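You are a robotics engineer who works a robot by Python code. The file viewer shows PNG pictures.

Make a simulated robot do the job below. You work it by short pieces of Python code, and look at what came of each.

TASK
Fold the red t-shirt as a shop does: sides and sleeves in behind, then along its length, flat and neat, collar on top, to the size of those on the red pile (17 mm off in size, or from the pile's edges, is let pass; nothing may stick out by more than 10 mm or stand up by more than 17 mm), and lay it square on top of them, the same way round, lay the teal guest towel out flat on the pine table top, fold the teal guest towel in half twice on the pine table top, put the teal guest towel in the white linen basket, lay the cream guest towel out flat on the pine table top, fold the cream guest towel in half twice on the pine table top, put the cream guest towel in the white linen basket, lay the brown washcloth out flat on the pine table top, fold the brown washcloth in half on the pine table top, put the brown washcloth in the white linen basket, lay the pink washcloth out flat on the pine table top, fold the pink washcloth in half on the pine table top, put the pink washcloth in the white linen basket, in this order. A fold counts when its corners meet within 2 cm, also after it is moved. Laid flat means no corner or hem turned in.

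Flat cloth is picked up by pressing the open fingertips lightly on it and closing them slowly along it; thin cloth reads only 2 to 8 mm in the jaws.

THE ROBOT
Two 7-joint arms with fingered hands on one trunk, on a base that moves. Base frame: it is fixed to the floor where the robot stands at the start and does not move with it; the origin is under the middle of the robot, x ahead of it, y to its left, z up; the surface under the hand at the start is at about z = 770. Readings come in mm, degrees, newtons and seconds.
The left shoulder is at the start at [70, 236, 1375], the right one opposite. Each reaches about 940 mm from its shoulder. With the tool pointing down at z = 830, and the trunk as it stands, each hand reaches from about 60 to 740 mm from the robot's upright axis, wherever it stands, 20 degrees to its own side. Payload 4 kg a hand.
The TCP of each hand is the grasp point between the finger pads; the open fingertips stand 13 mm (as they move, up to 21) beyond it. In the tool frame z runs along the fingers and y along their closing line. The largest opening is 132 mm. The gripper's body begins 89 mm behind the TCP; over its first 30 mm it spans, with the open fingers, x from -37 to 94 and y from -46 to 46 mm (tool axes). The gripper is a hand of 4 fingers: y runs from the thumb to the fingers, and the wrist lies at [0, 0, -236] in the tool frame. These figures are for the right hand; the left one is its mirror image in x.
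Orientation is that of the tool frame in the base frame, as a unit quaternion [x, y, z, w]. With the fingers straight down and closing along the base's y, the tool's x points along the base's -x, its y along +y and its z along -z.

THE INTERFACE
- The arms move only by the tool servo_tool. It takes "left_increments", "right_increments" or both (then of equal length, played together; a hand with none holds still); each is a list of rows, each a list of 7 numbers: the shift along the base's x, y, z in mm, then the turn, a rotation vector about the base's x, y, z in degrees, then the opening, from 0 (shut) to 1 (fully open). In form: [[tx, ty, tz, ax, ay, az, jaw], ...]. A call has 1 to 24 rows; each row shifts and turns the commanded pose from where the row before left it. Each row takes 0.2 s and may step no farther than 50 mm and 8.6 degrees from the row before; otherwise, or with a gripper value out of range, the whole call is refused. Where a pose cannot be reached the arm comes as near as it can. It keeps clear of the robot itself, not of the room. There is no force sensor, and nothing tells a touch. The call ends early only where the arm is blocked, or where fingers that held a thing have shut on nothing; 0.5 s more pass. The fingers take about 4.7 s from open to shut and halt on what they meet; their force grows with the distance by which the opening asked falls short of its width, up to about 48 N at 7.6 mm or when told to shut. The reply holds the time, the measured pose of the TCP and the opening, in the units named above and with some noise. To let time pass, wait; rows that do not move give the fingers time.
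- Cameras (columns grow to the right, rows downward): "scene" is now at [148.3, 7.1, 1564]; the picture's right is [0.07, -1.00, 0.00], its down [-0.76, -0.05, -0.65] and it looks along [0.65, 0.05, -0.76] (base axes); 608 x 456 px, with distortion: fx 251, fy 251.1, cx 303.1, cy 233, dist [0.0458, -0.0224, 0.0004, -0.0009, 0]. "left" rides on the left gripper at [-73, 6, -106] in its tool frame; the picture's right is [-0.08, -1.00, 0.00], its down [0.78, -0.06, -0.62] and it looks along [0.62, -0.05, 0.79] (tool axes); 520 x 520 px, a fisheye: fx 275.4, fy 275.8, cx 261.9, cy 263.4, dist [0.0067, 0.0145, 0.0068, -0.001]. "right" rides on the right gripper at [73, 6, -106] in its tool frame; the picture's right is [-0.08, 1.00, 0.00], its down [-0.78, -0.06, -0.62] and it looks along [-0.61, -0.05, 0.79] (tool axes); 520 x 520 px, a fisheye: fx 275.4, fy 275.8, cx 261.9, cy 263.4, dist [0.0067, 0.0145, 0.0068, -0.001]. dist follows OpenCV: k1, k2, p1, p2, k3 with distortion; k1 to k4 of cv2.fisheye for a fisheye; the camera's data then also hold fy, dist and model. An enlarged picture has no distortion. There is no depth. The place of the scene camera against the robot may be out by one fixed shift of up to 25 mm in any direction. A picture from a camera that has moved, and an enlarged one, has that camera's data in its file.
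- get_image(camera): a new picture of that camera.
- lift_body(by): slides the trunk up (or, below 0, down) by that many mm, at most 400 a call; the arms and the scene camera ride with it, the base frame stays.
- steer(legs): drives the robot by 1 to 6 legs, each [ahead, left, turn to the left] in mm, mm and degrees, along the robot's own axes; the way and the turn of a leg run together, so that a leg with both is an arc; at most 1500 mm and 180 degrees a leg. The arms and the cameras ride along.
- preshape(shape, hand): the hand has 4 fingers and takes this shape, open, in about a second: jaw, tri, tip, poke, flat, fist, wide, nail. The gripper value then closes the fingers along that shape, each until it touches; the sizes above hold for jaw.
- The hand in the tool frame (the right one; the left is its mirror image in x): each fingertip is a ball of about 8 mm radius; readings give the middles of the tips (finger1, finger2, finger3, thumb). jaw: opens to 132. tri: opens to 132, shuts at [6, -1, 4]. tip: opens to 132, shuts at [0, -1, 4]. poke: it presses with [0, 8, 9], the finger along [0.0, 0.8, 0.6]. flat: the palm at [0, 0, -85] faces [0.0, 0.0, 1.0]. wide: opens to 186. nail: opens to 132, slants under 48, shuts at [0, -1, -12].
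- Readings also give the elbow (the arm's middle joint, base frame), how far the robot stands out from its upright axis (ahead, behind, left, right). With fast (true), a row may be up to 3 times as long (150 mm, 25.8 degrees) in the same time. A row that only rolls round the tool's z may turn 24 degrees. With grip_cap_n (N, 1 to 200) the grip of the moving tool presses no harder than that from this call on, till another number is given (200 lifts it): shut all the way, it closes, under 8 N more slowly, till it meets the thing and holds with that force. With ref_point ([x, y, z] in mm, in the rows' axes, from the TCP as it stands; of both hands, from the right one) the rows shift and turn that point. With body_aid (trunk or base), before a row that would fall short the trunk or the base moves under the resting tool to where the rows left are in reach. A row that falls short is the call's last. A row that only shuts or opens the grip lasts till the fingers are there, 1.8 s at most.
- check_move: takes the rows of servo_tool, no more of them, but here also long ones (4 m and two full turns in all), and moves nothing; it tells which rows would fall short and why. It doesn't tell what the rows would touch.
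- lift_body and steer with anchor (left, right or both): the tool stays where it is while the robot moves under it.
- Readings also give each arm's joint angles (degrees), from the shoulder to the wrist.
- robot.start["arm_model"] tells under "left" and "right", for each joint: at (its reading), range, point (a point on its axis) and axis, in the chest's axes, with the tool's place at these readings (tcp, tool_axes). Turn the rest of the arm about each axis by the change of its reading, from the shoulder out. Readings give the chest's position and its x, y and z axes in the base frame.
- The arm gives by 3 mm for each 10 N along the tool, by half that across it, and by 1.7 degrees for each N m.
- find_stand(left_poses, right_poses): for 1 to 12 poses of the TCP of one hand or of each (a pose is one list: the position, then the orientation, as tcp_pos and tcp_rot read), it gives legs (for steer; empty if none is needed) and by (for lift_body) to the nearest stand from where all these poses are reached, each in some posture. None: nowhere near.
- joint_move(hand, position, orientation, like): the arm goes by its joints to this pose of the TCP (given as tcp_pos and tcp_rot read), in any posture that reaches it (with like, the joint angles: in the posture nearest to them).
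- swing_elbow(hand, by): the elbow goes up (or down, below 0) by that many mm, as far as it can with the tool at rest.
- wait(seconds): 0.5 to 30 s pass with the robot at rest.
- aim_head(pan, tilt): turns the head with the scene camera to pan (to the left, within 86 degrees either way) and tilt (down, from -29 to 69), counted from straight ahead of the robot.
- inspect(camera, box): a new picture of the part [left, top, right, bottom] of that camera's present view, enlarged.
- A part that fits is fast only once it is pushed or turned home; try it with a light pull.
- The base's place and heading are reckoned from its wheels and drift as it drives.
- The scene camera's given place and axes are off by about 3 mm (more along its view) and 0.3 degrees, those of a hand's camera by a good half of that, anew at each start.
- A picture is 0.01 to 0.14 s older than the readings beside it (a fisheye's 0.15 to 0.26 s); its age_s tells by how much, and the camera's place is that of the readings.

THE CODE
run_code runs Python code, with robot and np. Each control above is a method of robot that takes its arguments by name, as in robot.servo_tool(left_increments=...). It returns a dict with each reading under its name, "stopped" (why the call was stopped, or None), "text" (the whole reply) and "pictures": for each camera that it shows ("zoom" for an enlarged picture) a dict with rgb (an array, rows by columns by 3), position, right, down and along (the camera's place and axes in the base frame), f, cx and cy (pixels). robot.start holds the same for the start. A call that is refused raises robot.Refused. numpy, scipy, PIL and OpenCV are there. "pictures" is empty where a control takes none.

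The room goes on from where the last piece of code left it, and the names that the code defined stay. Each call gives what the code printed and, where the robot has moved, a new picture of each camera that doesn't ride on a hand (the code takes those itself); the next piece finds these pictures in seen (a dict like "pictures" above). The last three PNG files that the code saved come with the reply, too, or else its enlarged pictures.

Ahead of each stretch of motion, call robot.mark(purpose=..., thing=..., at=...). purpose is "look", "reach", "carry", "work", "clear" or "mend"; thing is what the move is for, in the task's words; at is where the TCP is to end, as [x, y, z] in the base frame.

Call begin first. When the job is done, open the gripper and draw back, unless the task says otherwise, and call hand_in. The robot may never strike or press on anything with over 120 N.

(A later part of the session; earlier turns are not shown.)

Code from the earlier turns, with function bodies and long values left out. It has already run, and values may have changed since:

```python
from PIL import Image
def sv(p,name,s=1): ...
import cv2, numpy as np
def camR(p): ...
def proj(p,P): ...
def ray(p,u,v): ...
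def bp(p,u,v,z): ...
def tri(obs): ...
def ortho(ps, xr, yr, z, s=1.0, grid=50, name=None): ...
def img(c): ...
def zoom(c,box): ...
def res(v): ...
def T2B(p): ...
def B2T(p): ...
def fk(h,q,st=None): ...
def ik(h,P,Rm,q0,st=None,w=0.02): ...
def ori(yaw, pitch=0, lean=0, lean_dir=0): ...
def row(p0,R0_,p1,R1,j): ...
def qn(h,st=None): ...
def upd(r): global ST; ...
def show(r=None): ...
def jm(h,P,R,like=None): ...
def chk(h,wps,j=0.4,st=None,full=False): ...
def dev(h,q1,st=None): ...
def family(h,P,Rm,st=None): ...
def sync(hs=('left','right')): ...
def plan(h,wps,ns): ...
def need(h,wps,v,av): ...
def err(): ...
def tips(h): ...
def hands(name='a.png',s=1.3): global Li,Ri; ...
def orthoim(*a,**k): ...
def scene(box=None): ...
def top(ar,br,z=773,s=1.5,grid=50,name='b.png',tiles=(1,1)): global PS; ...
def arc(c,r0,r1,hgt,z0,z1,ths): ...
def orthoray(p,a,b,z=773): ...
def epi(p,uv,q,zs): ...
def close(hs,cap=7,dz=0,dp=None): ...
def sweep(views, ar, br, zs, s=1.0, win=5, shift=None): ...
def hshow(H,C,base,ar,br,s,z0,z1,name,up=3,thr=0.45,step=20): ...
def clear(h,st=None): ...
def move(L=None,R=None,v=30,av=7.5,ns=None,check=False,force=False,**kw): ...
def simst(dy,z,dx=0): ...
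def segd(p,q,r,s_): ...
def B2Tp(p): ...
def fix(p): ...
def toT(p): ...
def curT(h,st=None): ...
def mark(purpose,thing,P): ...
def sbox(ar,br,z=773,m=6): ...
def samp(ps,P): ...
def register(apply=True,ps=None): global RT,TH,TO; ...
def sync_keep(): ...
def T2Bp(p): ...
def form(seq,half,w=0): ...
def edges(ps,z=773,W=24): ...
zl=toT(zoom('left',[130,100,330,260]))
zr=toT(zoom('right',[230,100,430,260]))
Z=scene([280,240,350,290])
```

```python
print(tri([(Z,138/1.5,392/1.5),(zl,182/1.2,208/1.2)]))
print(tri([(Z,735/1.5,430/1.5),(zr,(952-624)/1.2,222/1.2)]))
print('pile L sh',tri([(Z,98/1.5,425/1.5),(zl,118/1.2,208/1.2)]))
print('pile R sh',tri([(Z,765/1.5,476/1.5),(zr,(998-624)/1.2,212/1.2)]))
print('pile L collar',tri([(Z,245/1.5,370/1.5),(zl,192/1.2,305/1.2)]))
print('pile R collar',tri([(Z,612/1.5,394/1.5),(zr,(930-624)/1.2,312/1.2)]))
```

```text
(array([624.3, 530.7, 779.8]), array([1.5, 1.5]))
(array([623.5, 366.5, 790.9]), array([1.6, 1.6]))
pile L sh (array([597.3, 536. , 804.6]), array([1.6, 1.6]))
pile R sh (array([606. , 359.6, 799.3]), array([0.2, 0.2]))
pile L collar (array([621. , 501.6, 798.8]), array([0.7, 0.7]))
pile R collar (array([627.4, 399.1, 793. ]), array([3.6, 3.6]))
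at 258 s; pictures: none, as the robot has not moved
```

```python
r=move(**form([((575,446,955),182,-36),((535,444,925),182,-42),((485,442,886),182,-48),((452,440,855),182,-53)],65.5),v=[12,14,14,12])
show()
hands('a.png')
top((380,700),(300,600),z=815,s=2.5,grid=20);
```

```text
left T [448.8 506.9 855.5] err [-0.9  1.4  0.5] ang 0.3 w 2.2 q [71, 11, -133, 106, -51, -84, 2]
right T [453.2 376.5 855.2] err [-1.1  2.   0.2] ang 0.2 w 6.7 q [64, 12, -124, 104, -69, -87, 12]
t 261.6 stopped None base [12.8, 423.7, -0.9] chest [18.0, 419.5, 1375.1]
left T [448.8 506.9 855.5] y [-0.6, -0.02, -0.8] z [0.8, 0.02, -0.6] w 2.2 q [70.6, 10.6, -132.7, 106.5, -51.0, -83.5, 2.2] elb [ 356.4  718.8 1241.2]
right T [453.2 376.5 855.2] y [-0.6, -0.02, -0.8] z [0.8, 0.03, -0.6] w 6.7 q [63.6, 11.7, -123.5, 103.5, -68.9, -87.0, 12.4] elb [ 371.5  161.5 1206. ]
at 262 s; pictures: scene, a.png, b.png
```

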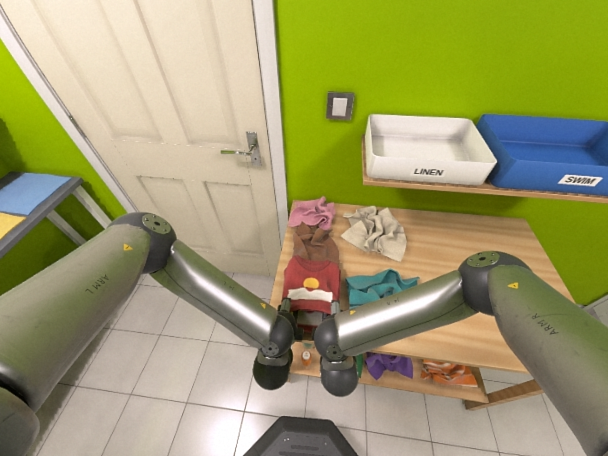

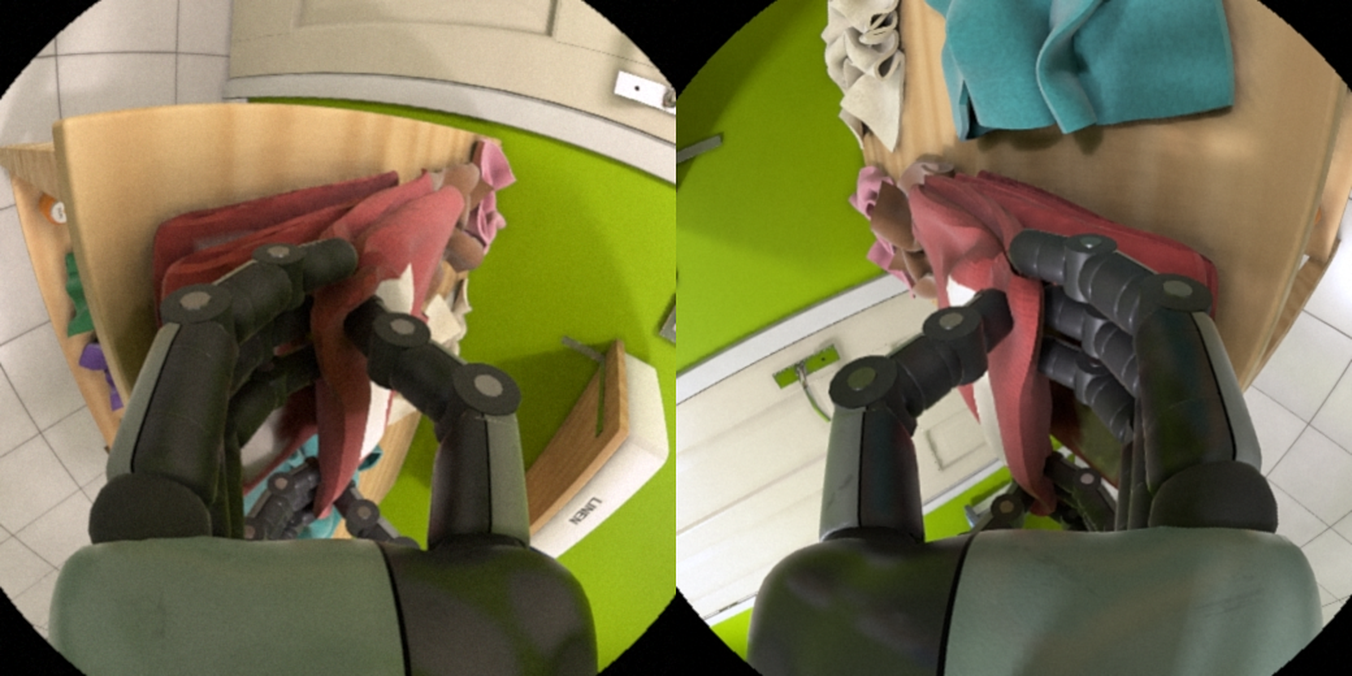

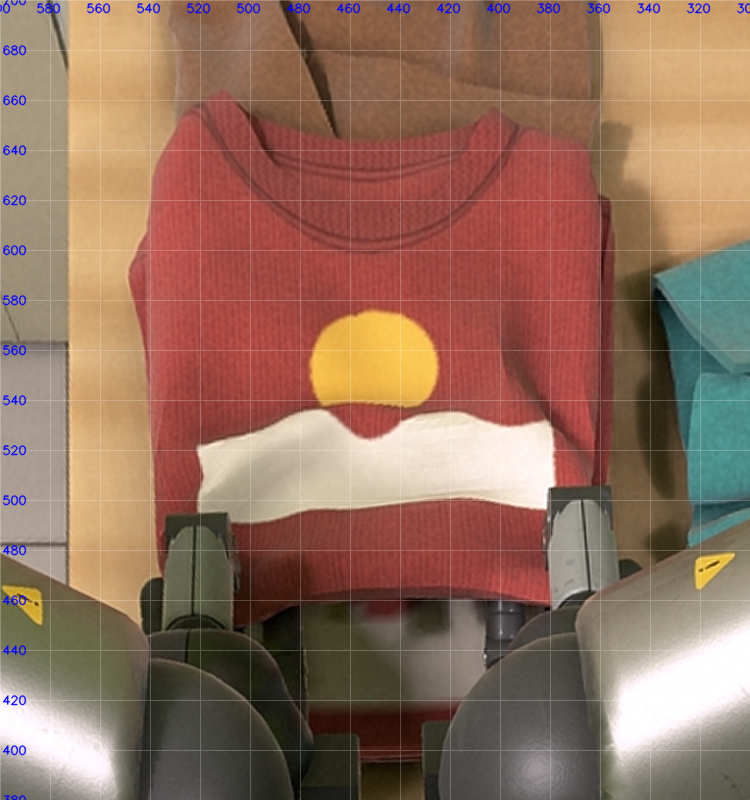

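```python
zl=toT(zoom('left',[230,90,410,270])); zr=toT(zoom('right',[140,90,320,270]))
sv(np.hstack([zl['rgb'],zr['rgb']]),'a.png',1.3)
Z=scene([275,245,350,305]); sv(Z,'b.png',1.6);print(Z['rgb'].shape)
```

```text
(454, 608, 3)
at 262 s; pictures: a.png, b.png
```

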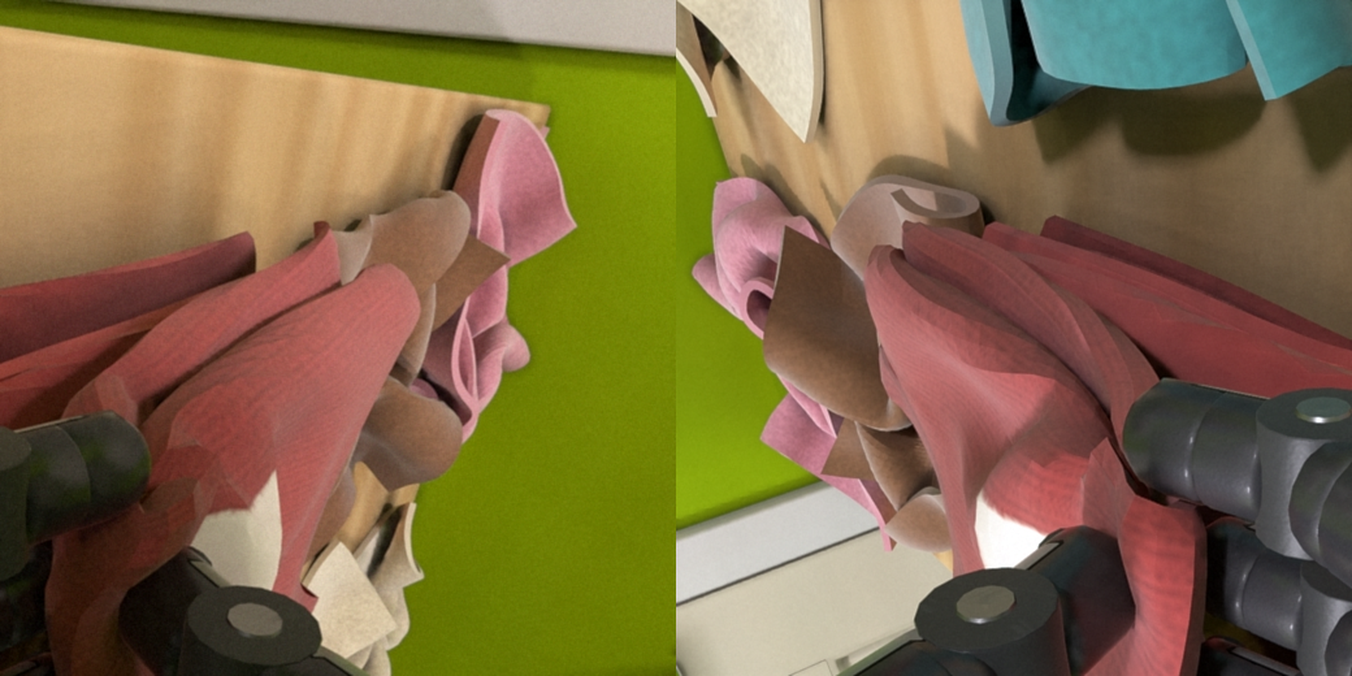

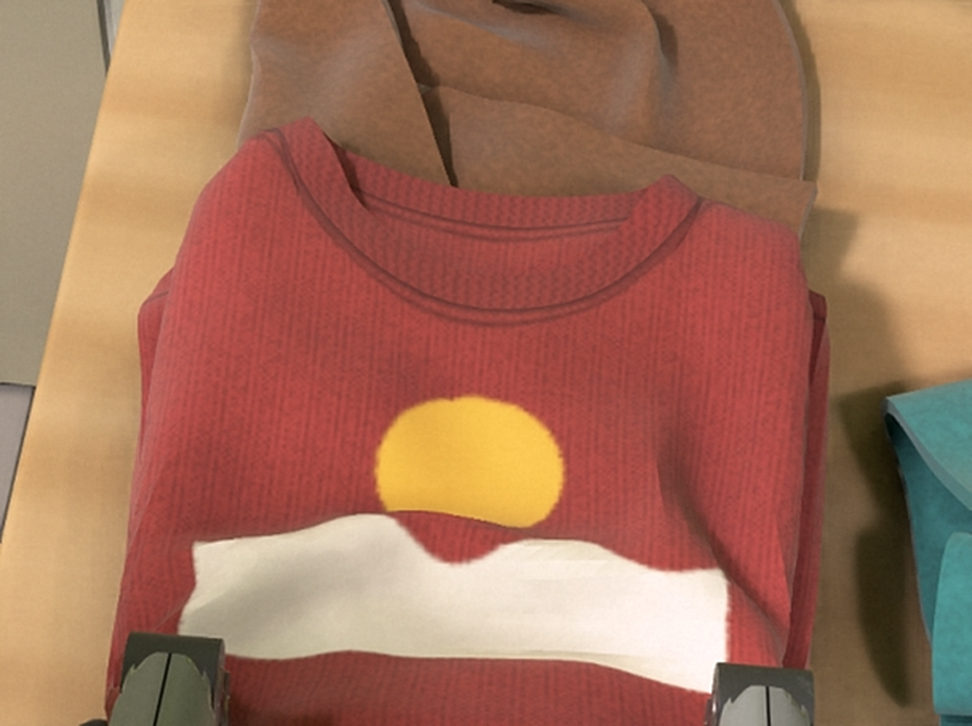

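```python
print('hemL',tri([(Z,142/1.6,305/1.6),(zl,322/1.3,224/1.3)]))
print('hemR',tri([(Z,825/1.6,295/1.6),(zr,(905-676)/1.3,224/1.3)]))
print('shL',tri([(Z,205/1.6,195/1.6),(zl,392/1.3,266/1.3)]))
print('shR',tri([(Z,798/1.6,235/1.6),(zr,(880-676)/1.3,248/1.3)]))
for z in (790,800,806):
    print(z,'pile low L',bp(zl,247/1.3,233/1.3,z),'pile top R',bp(zr,(990-676)/1.3,224/1.3,z),'low R',bp(zr,(1052-676)/1.3,217/1.3,z))
for z in (815,825,835): print(z,bp(Z,308/1.6,118/1.6,z),bp(Z,670/1.6,176/1.6,z))
```

```text
hemL (array([592.6, 546.7, 814.7]), array([1.3, 1.3]))
hemR (array([623.7, 355.9, 810.9]), array([0., 0.]))
shL (array([625. , 534.4, 825.6]), array([0.3, 0.3]))
shR (array([641.3, 364.6, 813.5]), array([0.1, 0.1]))
790 pile low L [596.2 538.8 790. ] pile top R [611.3 357.8 790. ] low R [575.7 350.9 790. ]
800 pile low L [577.2 541.9 800. ] pile top R [591.7 353.1 800. ] low R [559.  346.8 800. ]
806 pile low L [565.8 543.8 806. ] pile top R [579.9 350.3 806. ] low R [549.  344.3 806. ]
815 [663.3 510.5 815. ] [656.2 402.5 815. ]
825 [656.2 509.3 825. ] [649.1 402.8 825. ]
835 [649.1 508.1 835. ] [642.1 403.1 835. ]
at 262 s; pictures: none, as the robot has not moved
```

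```python
r=move(**form([((435,439.5,839),181.6,-54),((420,439,828),181.3,-55)],65.5),v=[8,6])
show()
hands('a.png')
top((360,680),(300,600),z=818,s=2.5,grid=20);
```

```text
left T [417.1 505.5 829.9] err [-1.4  1.   1.9] ang 0.3 w 2.2 q [66, 8, -137, 104, -49, -89, 4]
right T [420.5 375.4 828.7] err [-1.   1.9  0.7] ang 0.2 w 6.7 q [57, 11, -124, 100, -67, -94, 12]
t 264.0 stopped None base [12.8, 423.7, -0.9] chest [17.6, 419.5, 1374.9]
left T [417.1 505.5 829.9] y [-0.58, -0.01, -0.82] z [0.82, 0.02, -0.58] w 2.2 q [65.9, 7.9, -136.6, 104.1, -48.9, -89.2, 3.7] elb [ 345.5  703.1 1213. ]
right T [420.5 375.4 828.7] y [-0.57, -0.01, -0.82] z [0.82, 0.02, -0.57] w 6.7 q [56.8, 10.8, -124.3, 100.2, -66.9, -94.3, 11.8] elb [ 350.3  164.9 1170.8]
at 265 s; pictures: scene, a.png, b.png
```

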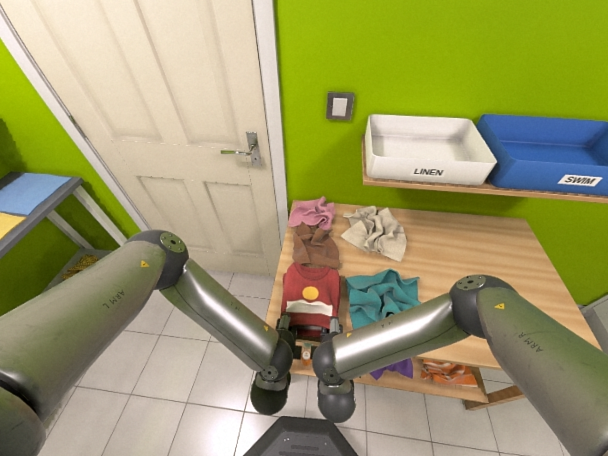

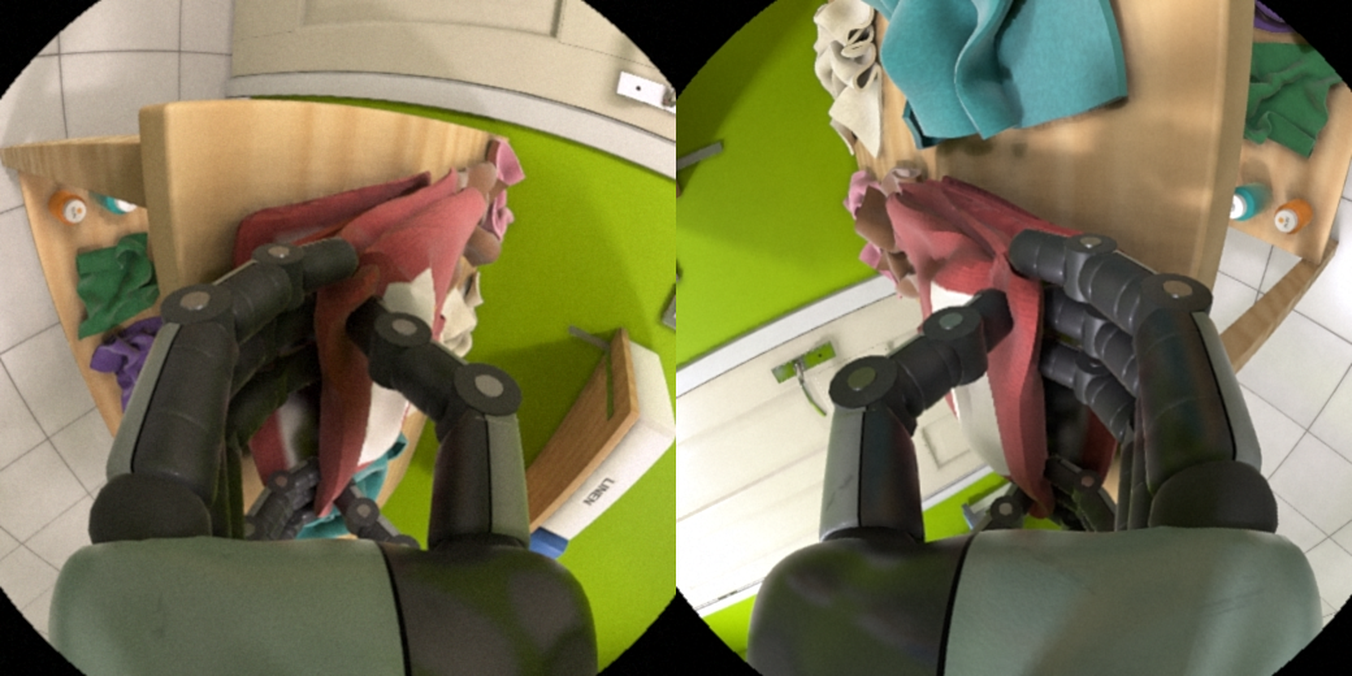

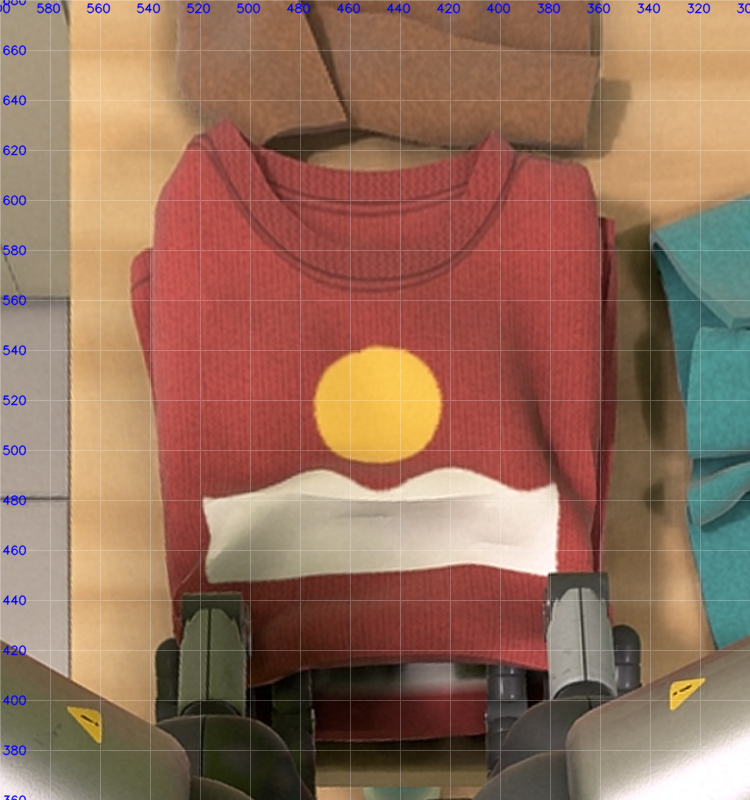

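```python
mark('clear','red t-shirt',(350,438,880))
a1=form([((418,439,834),181.3,-55)],65.5,16); a2=form([((410,439,838),181.3,-55),((378,438,838),181.3,-55),((355,437,850),181.3,-53),((345,437,885),181.3,-50)],65.5,30)
r=move(L=a1['L']+a2['L'],R=a1['R']+a2['R'],ns=[4,4,4,2,2])
show()
hands('a.png')
top((360,680),(300,600),z=818,s=2.5,grid=20);
```

```text
left T [342.7 504.4 885.3] err [-0.8  1.9  0.3] ang 0.2 w 29.6 q [53, 24, -118, 122, -49, -102, -18]
right T [346.  373.2 886.2] err [-0.5  1.6  1.2] ang 0.3 w 30.0 q [40, 25, -102, 120, -62, -108, -17]
t 268.4 stopped None base [12.8, 423.7, -0.9] chest [17.2, 419.7, 1374.9]
left T [342.7 504.4 885.3] y [-0.64, -0.01, -0.76] z [0.76, 0.02, -0.65] w 29.6 q [53.2, 24.2, -117.6, 122.1, -48.6, -101.5, -18.4] elb [ 287.2  790.1 1167. ]
right T [346.  373.2 886.2] y [-0.64, -0.02, -0.77] z [0.77, 0.02, -0.64] w 30.0 q [39.5, 25.2, -102.1, 119.6, -61.5, -107.6, -16.7] elb [ 277.9   80.7 1119. ]
at 268 s; pictures: scene, a.png, b.png
```

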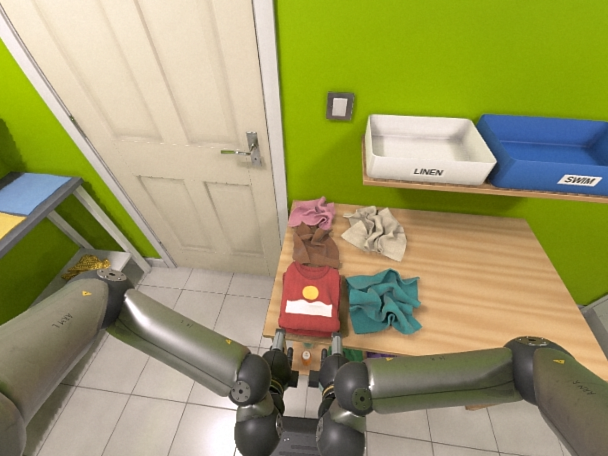

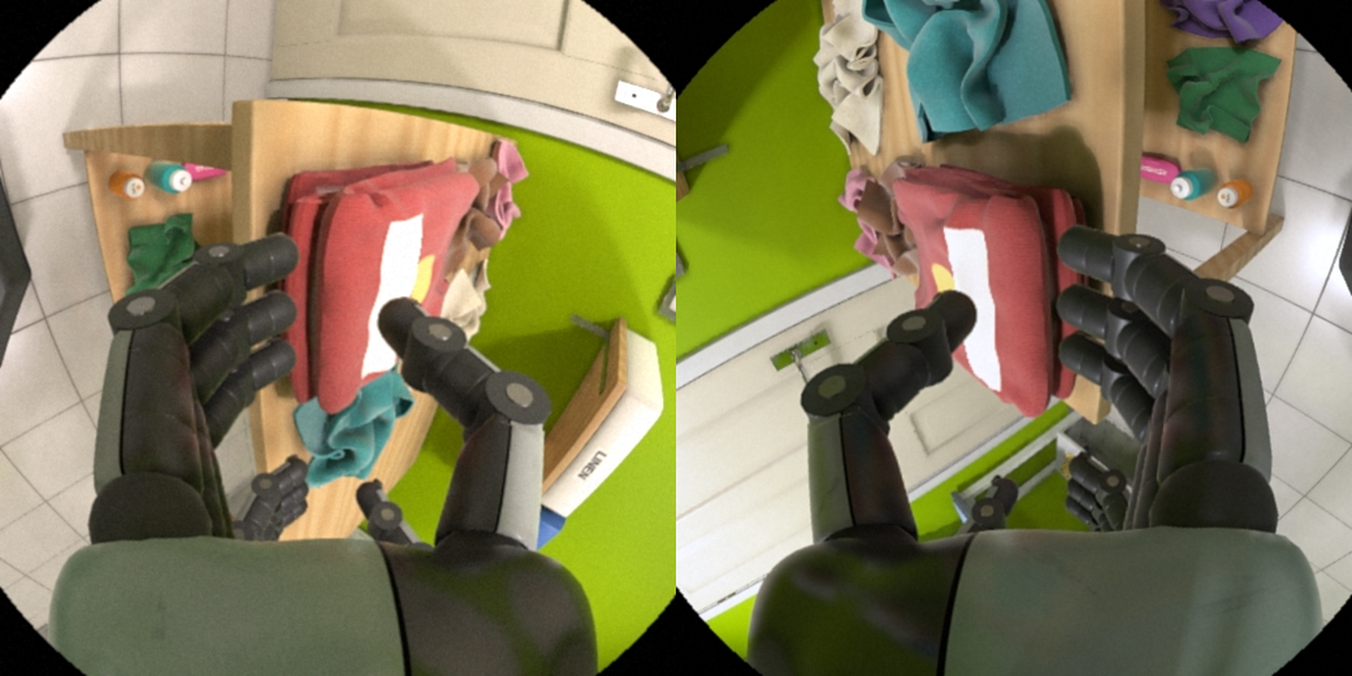

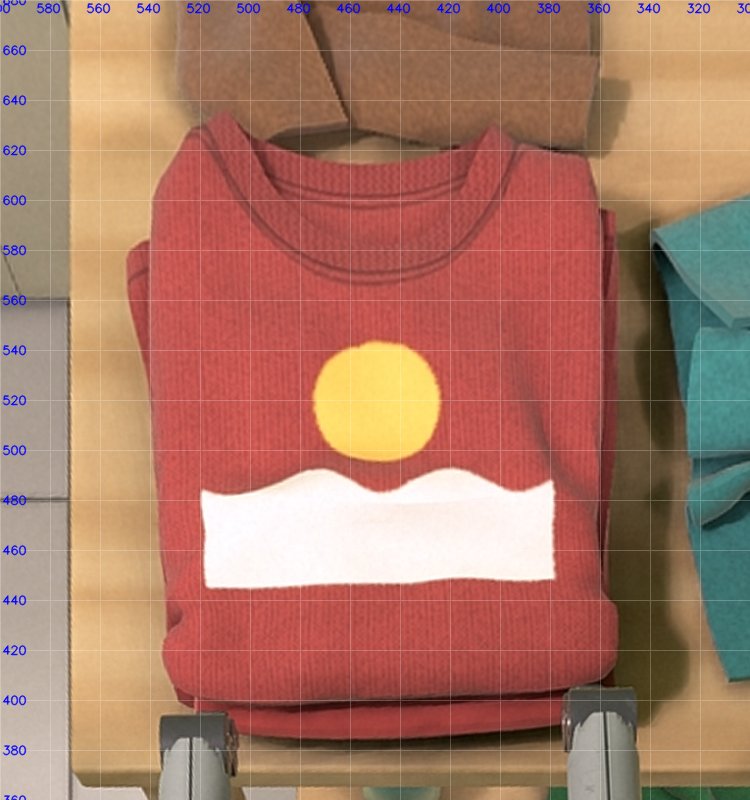

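```python
zl=toT(zoom('left',[200,100,400,320])); zr=toT(zoom('right',[140,100,340,320]))
sv(np.hstack([zl['rgb'],zr['rgb']]),'a.png',1.4)
Z=scene([265,255,355,345]); sv(Z,'c.png',1.6);print(Z['rgb'].shape)
H,C=sweep([[Z],[toT(Li),zl],[toT(Ri),zr]],(380,650),(330,570),np.arange(795,860,1.5),s=1.0,win=5)
hshow(H,C,[Z],(380,650),(330,570),1.0,805,855,'b.png',up=3,thr=0.35)
```

```text
(454, 608, 3)
at 268 s; pictures: a.png, c.png, b.png
```

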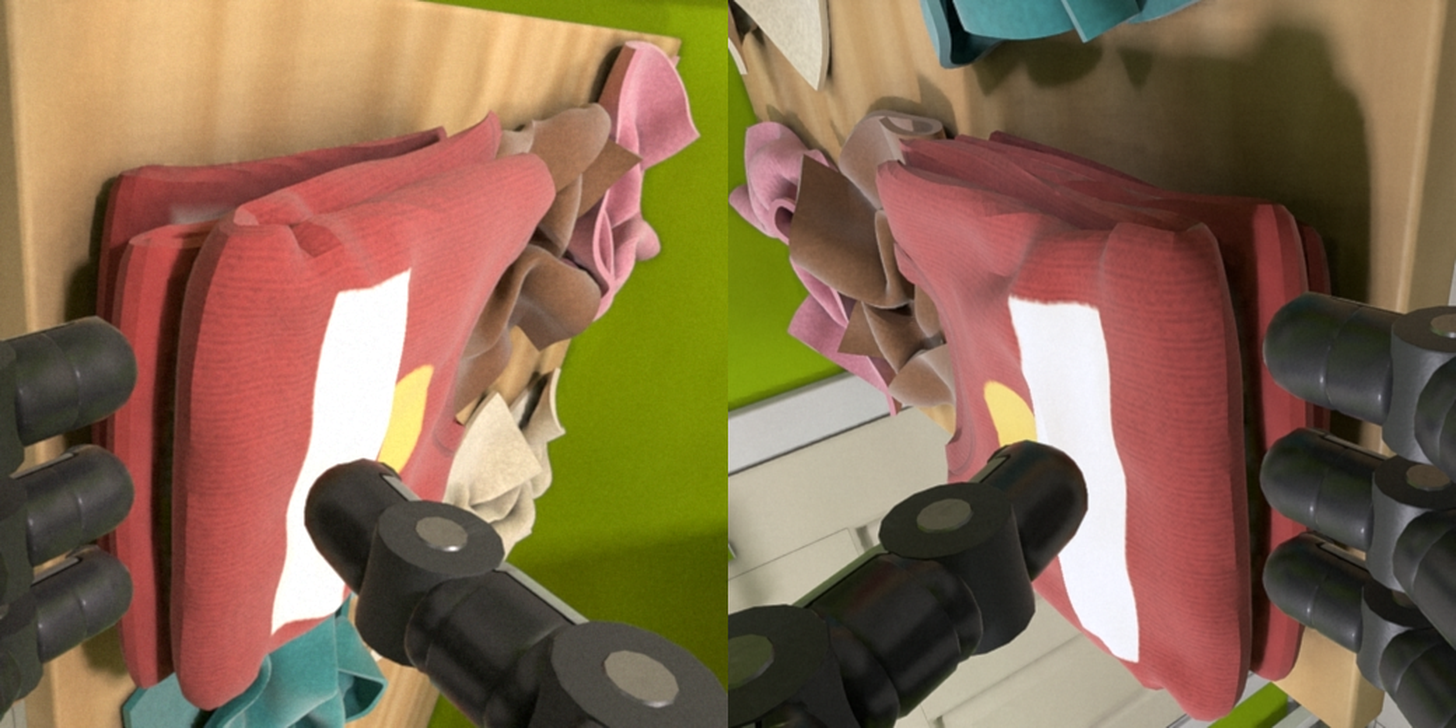

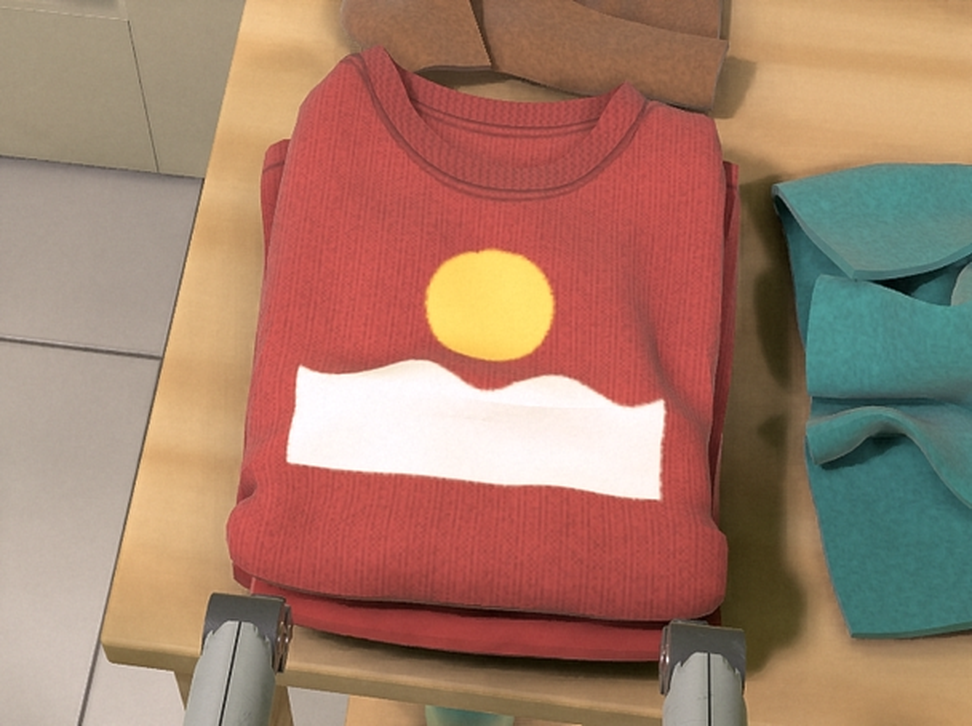

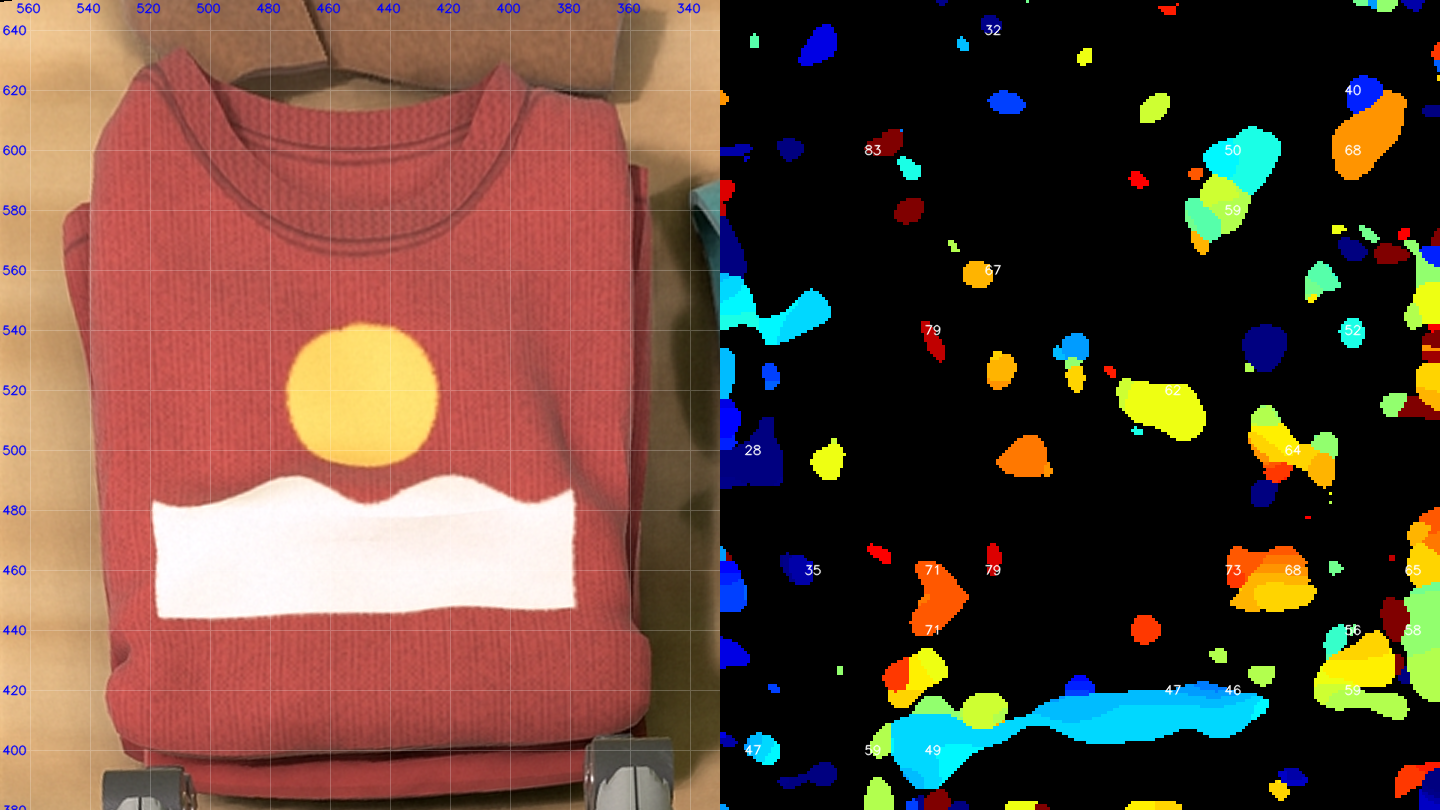

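```python
z_=lambda u,v:(Z,u/1.6,v/1.6); l_=lambda u,v:(zl,u/1.4,v/1.4); r_=lambda u,v:(zr,(u-728)/1.4,v/1.4)
print('print nearL',tri([z_(288,462),l_(337,292),r_(1138,660)]))
print('print farL',tri([z_(300,366),l_(410,268)]))
print('print nearR',tri([z_(661,498),l_(272,633),r_(1098,308)]))
print('print farR',tri([z_(665,400),r_(1009,297)]))
print('hemL',tri([z_(268,146),l_(491,113)]))
print('hemR',tri([z_(738,164),r_(903,140)]))
print('sun L',tri([z_(426,300),l_(432,366)]))
print('sun R',tri([z_(554,310),r_(987,383)]))
print('pile nearL',tri([z_(252,578),l_(133,240)]))
from PIL import ImageDraw
def overlay(p,segs,sc):
    im=Image.fromarray(p['rgb']).resize((int(p['rgb'].shape[1]*sc),int(p['rgb'].shape[0]*sc)),Image.BICUBIC);d=ImageDraw.Draw(im)
    for P,col in segs:
        uv=proj(p,np.array(P,float))*sc
        d.line([tuple(x) for x in uv if np.isfinite(x).all()],fill=col,width=1)
    return np.array(im)
segs=[]
for a in (400,):
    for z,c in((773,'white'),(790,'cyan'),(806,'yellow'),(823,'lime'),(840,'blue')):
        segs.append(([(a,b,z) for b in np.linspace(350,535,20)],c))
sv(np.hstack([overlay(zl,segs,1.4),overlay(zr,segs,1.4)]),'a.png',1)
```

```text
print nearL (array([435.9, 513.1, 841.7]), array([1.1, 3. , 2.6]))
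print farL (array([469.3, 515. , 848.6]), array([0., 0.]))
print nearR (array([442.2, 378.7, 835.9]), array([0.8, 3. , 2.5]))
print farR (array([475.4, 380.5, 843.2]), array([0.4, 0.4]))
hemL (array([580.6, 548. , 814.8]), array([1.4, 1.4]))
hemR (array([596.9, 354.7, 815.2]), array([0.9, 0.9]))
sun L (array([503.1, 474. , 848.3]), array([2., 2.]))
sun R (array([508.6, 422.8, 841.2]), array([1.4, 1.4]))
pile nearL (array([405. , 522.5, 801. ]), array([2.6, 2.6]))
at 268 s; pictures: a.png
```

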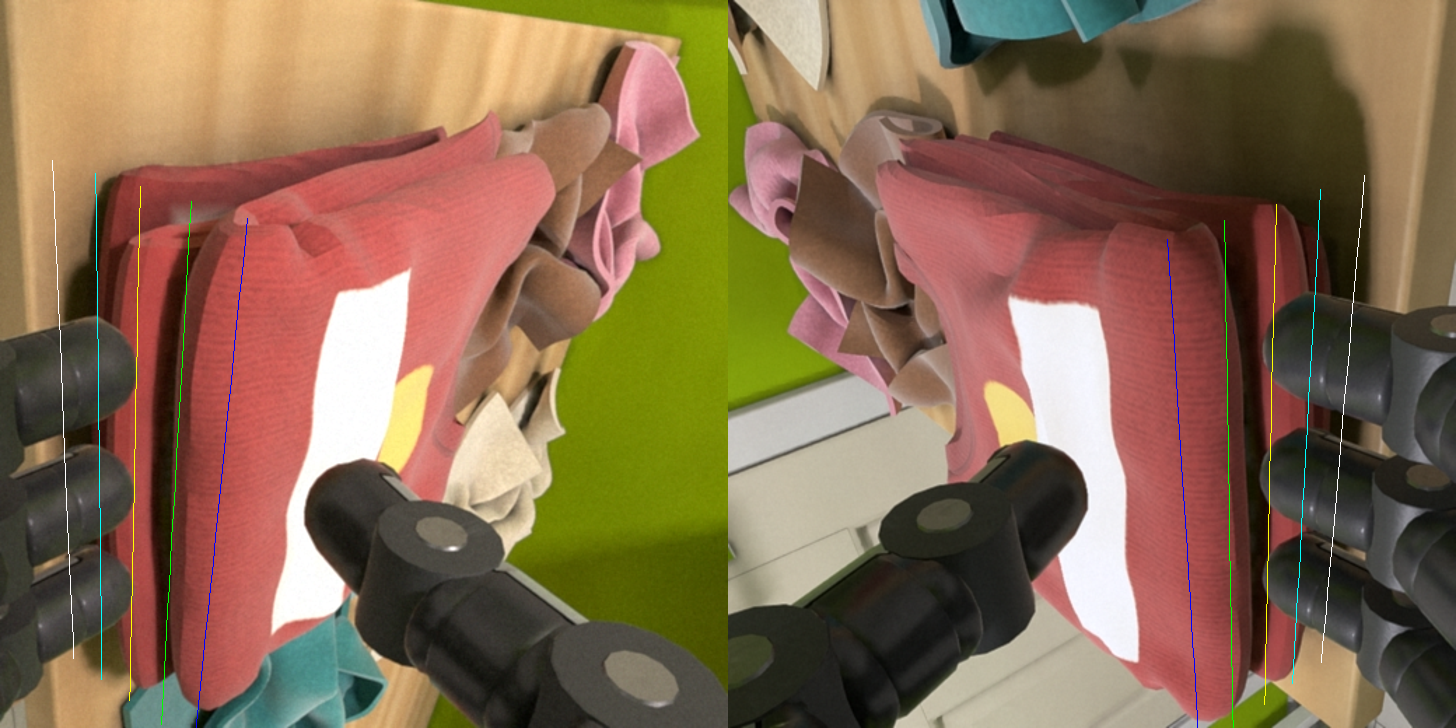

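```python
mark('work','red t-shirt',(515,445,846))
a1=form([((420,441,892),181.5,-54),((505,445,885),182,-55),((515,445,868),182,-55),((515,445,846),182,-55)],62,8)
r=move(**a1,v=[28,26,10,6])
show()
hands('a.png')
top((360,680),(300,600),z=825,s=2.5,grid=20);
```

```text
left T [512.1 508.  847.9] err [-0.8  1.   1.9] ang 0.5 w 7.4 q [78, 4, -143, 98, -38, -73, 0]
right T [516.  384.9 847.4] err [-1.2  1.9  1.4] ang 0.2 w 9.6 q [75, 2, -138, 96, -52, -74, 11]
t 271.8 stopped None base [12.8, 423.7, -0.9] chest [18.0, 419.7, 1375.6]
left T [512.1 508.  847.9] y [-0.58, -0.02, -0.81] z [0.81, 0.03, -0.58] w 7.4 q [78.1, 3.7, -142.6, 98.4, -37.9, -73.3, -0.3] elb [ 375.1  682.  1280.1]
right T [516.  384.9 847.4] y [-0.57, -0.02, -0.82] z [0.82, 0.03, -0.57] w 9.6 q [75.0, 2.4, -138.2, 95.7, -51.5, -74.2, 10.6] elb [ 396.9  214.4 1262.9]
at 272 s; pictures: scene, a.png, b.png
```

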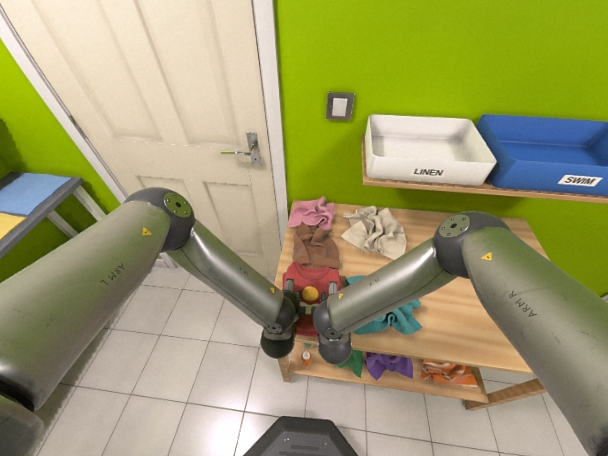

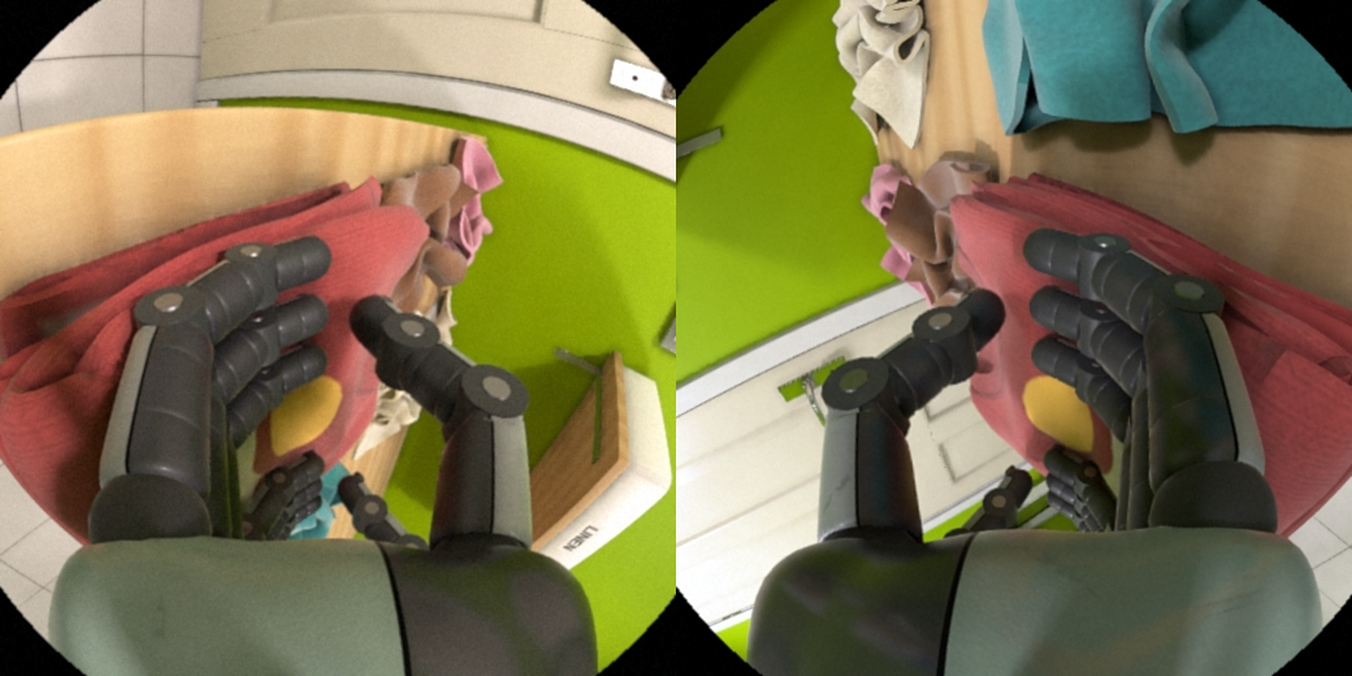

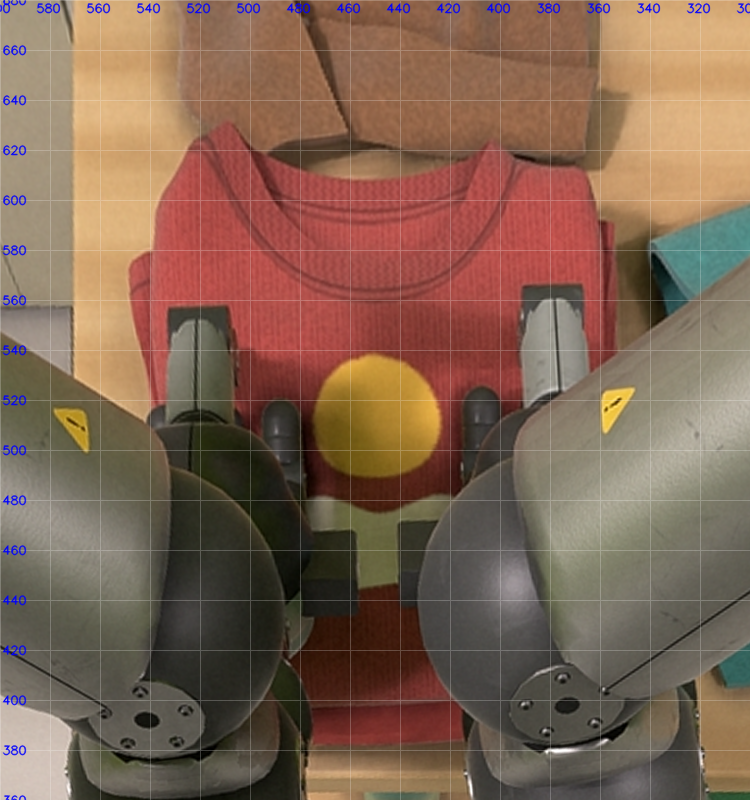

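```python
r=move(**form([((515,445,839),182,-55),((515,445,839),182,-55)],62,8),ns=[2,2])
mark('clear','red t-shirt',(470,440,935))
r=move(**form([((513,445,875),182,-55),((470,440,935),181,-35)],64,8),v=[14,22])
hands('a.png')
top((360,680),(300,600),z=825,s=2.5,grid=20);
sv(np.hstack([orthoim(toT(Li),(380,650),(330,570),835,2.5,grid=20),orthoim(toT(Ri),(380,650),(330,570),835,2.5,grid=20)]),'c.png',1)
```

```text
left T [511.8 507.5 845.2] err [-1.1  0.6  6.2] ang 0.4 w 8.1 q [78, 3, -144, 98, -37, -73, 0]
right T [515.3 384.9 842.1] err [-1.9  1.8  3.1] ang 0.2 w 8.9 q [75, 2, -140, 95, -50, -73, 10]
left T [468.6 505.9 935.7] err [-0.3  1.9  0.7] ang 0.2 w 7.4 q [82, 18, -116, 116, -71, -54, 6]
right T [470.5 377.7 935.6] err [-0.6  1.7  0.6] ang 0.3 w 8.9 q [83, 14, -117, 116, -77, -53, 18]
at 276 s; pictures: scene, a.png, b.png, c.png
```

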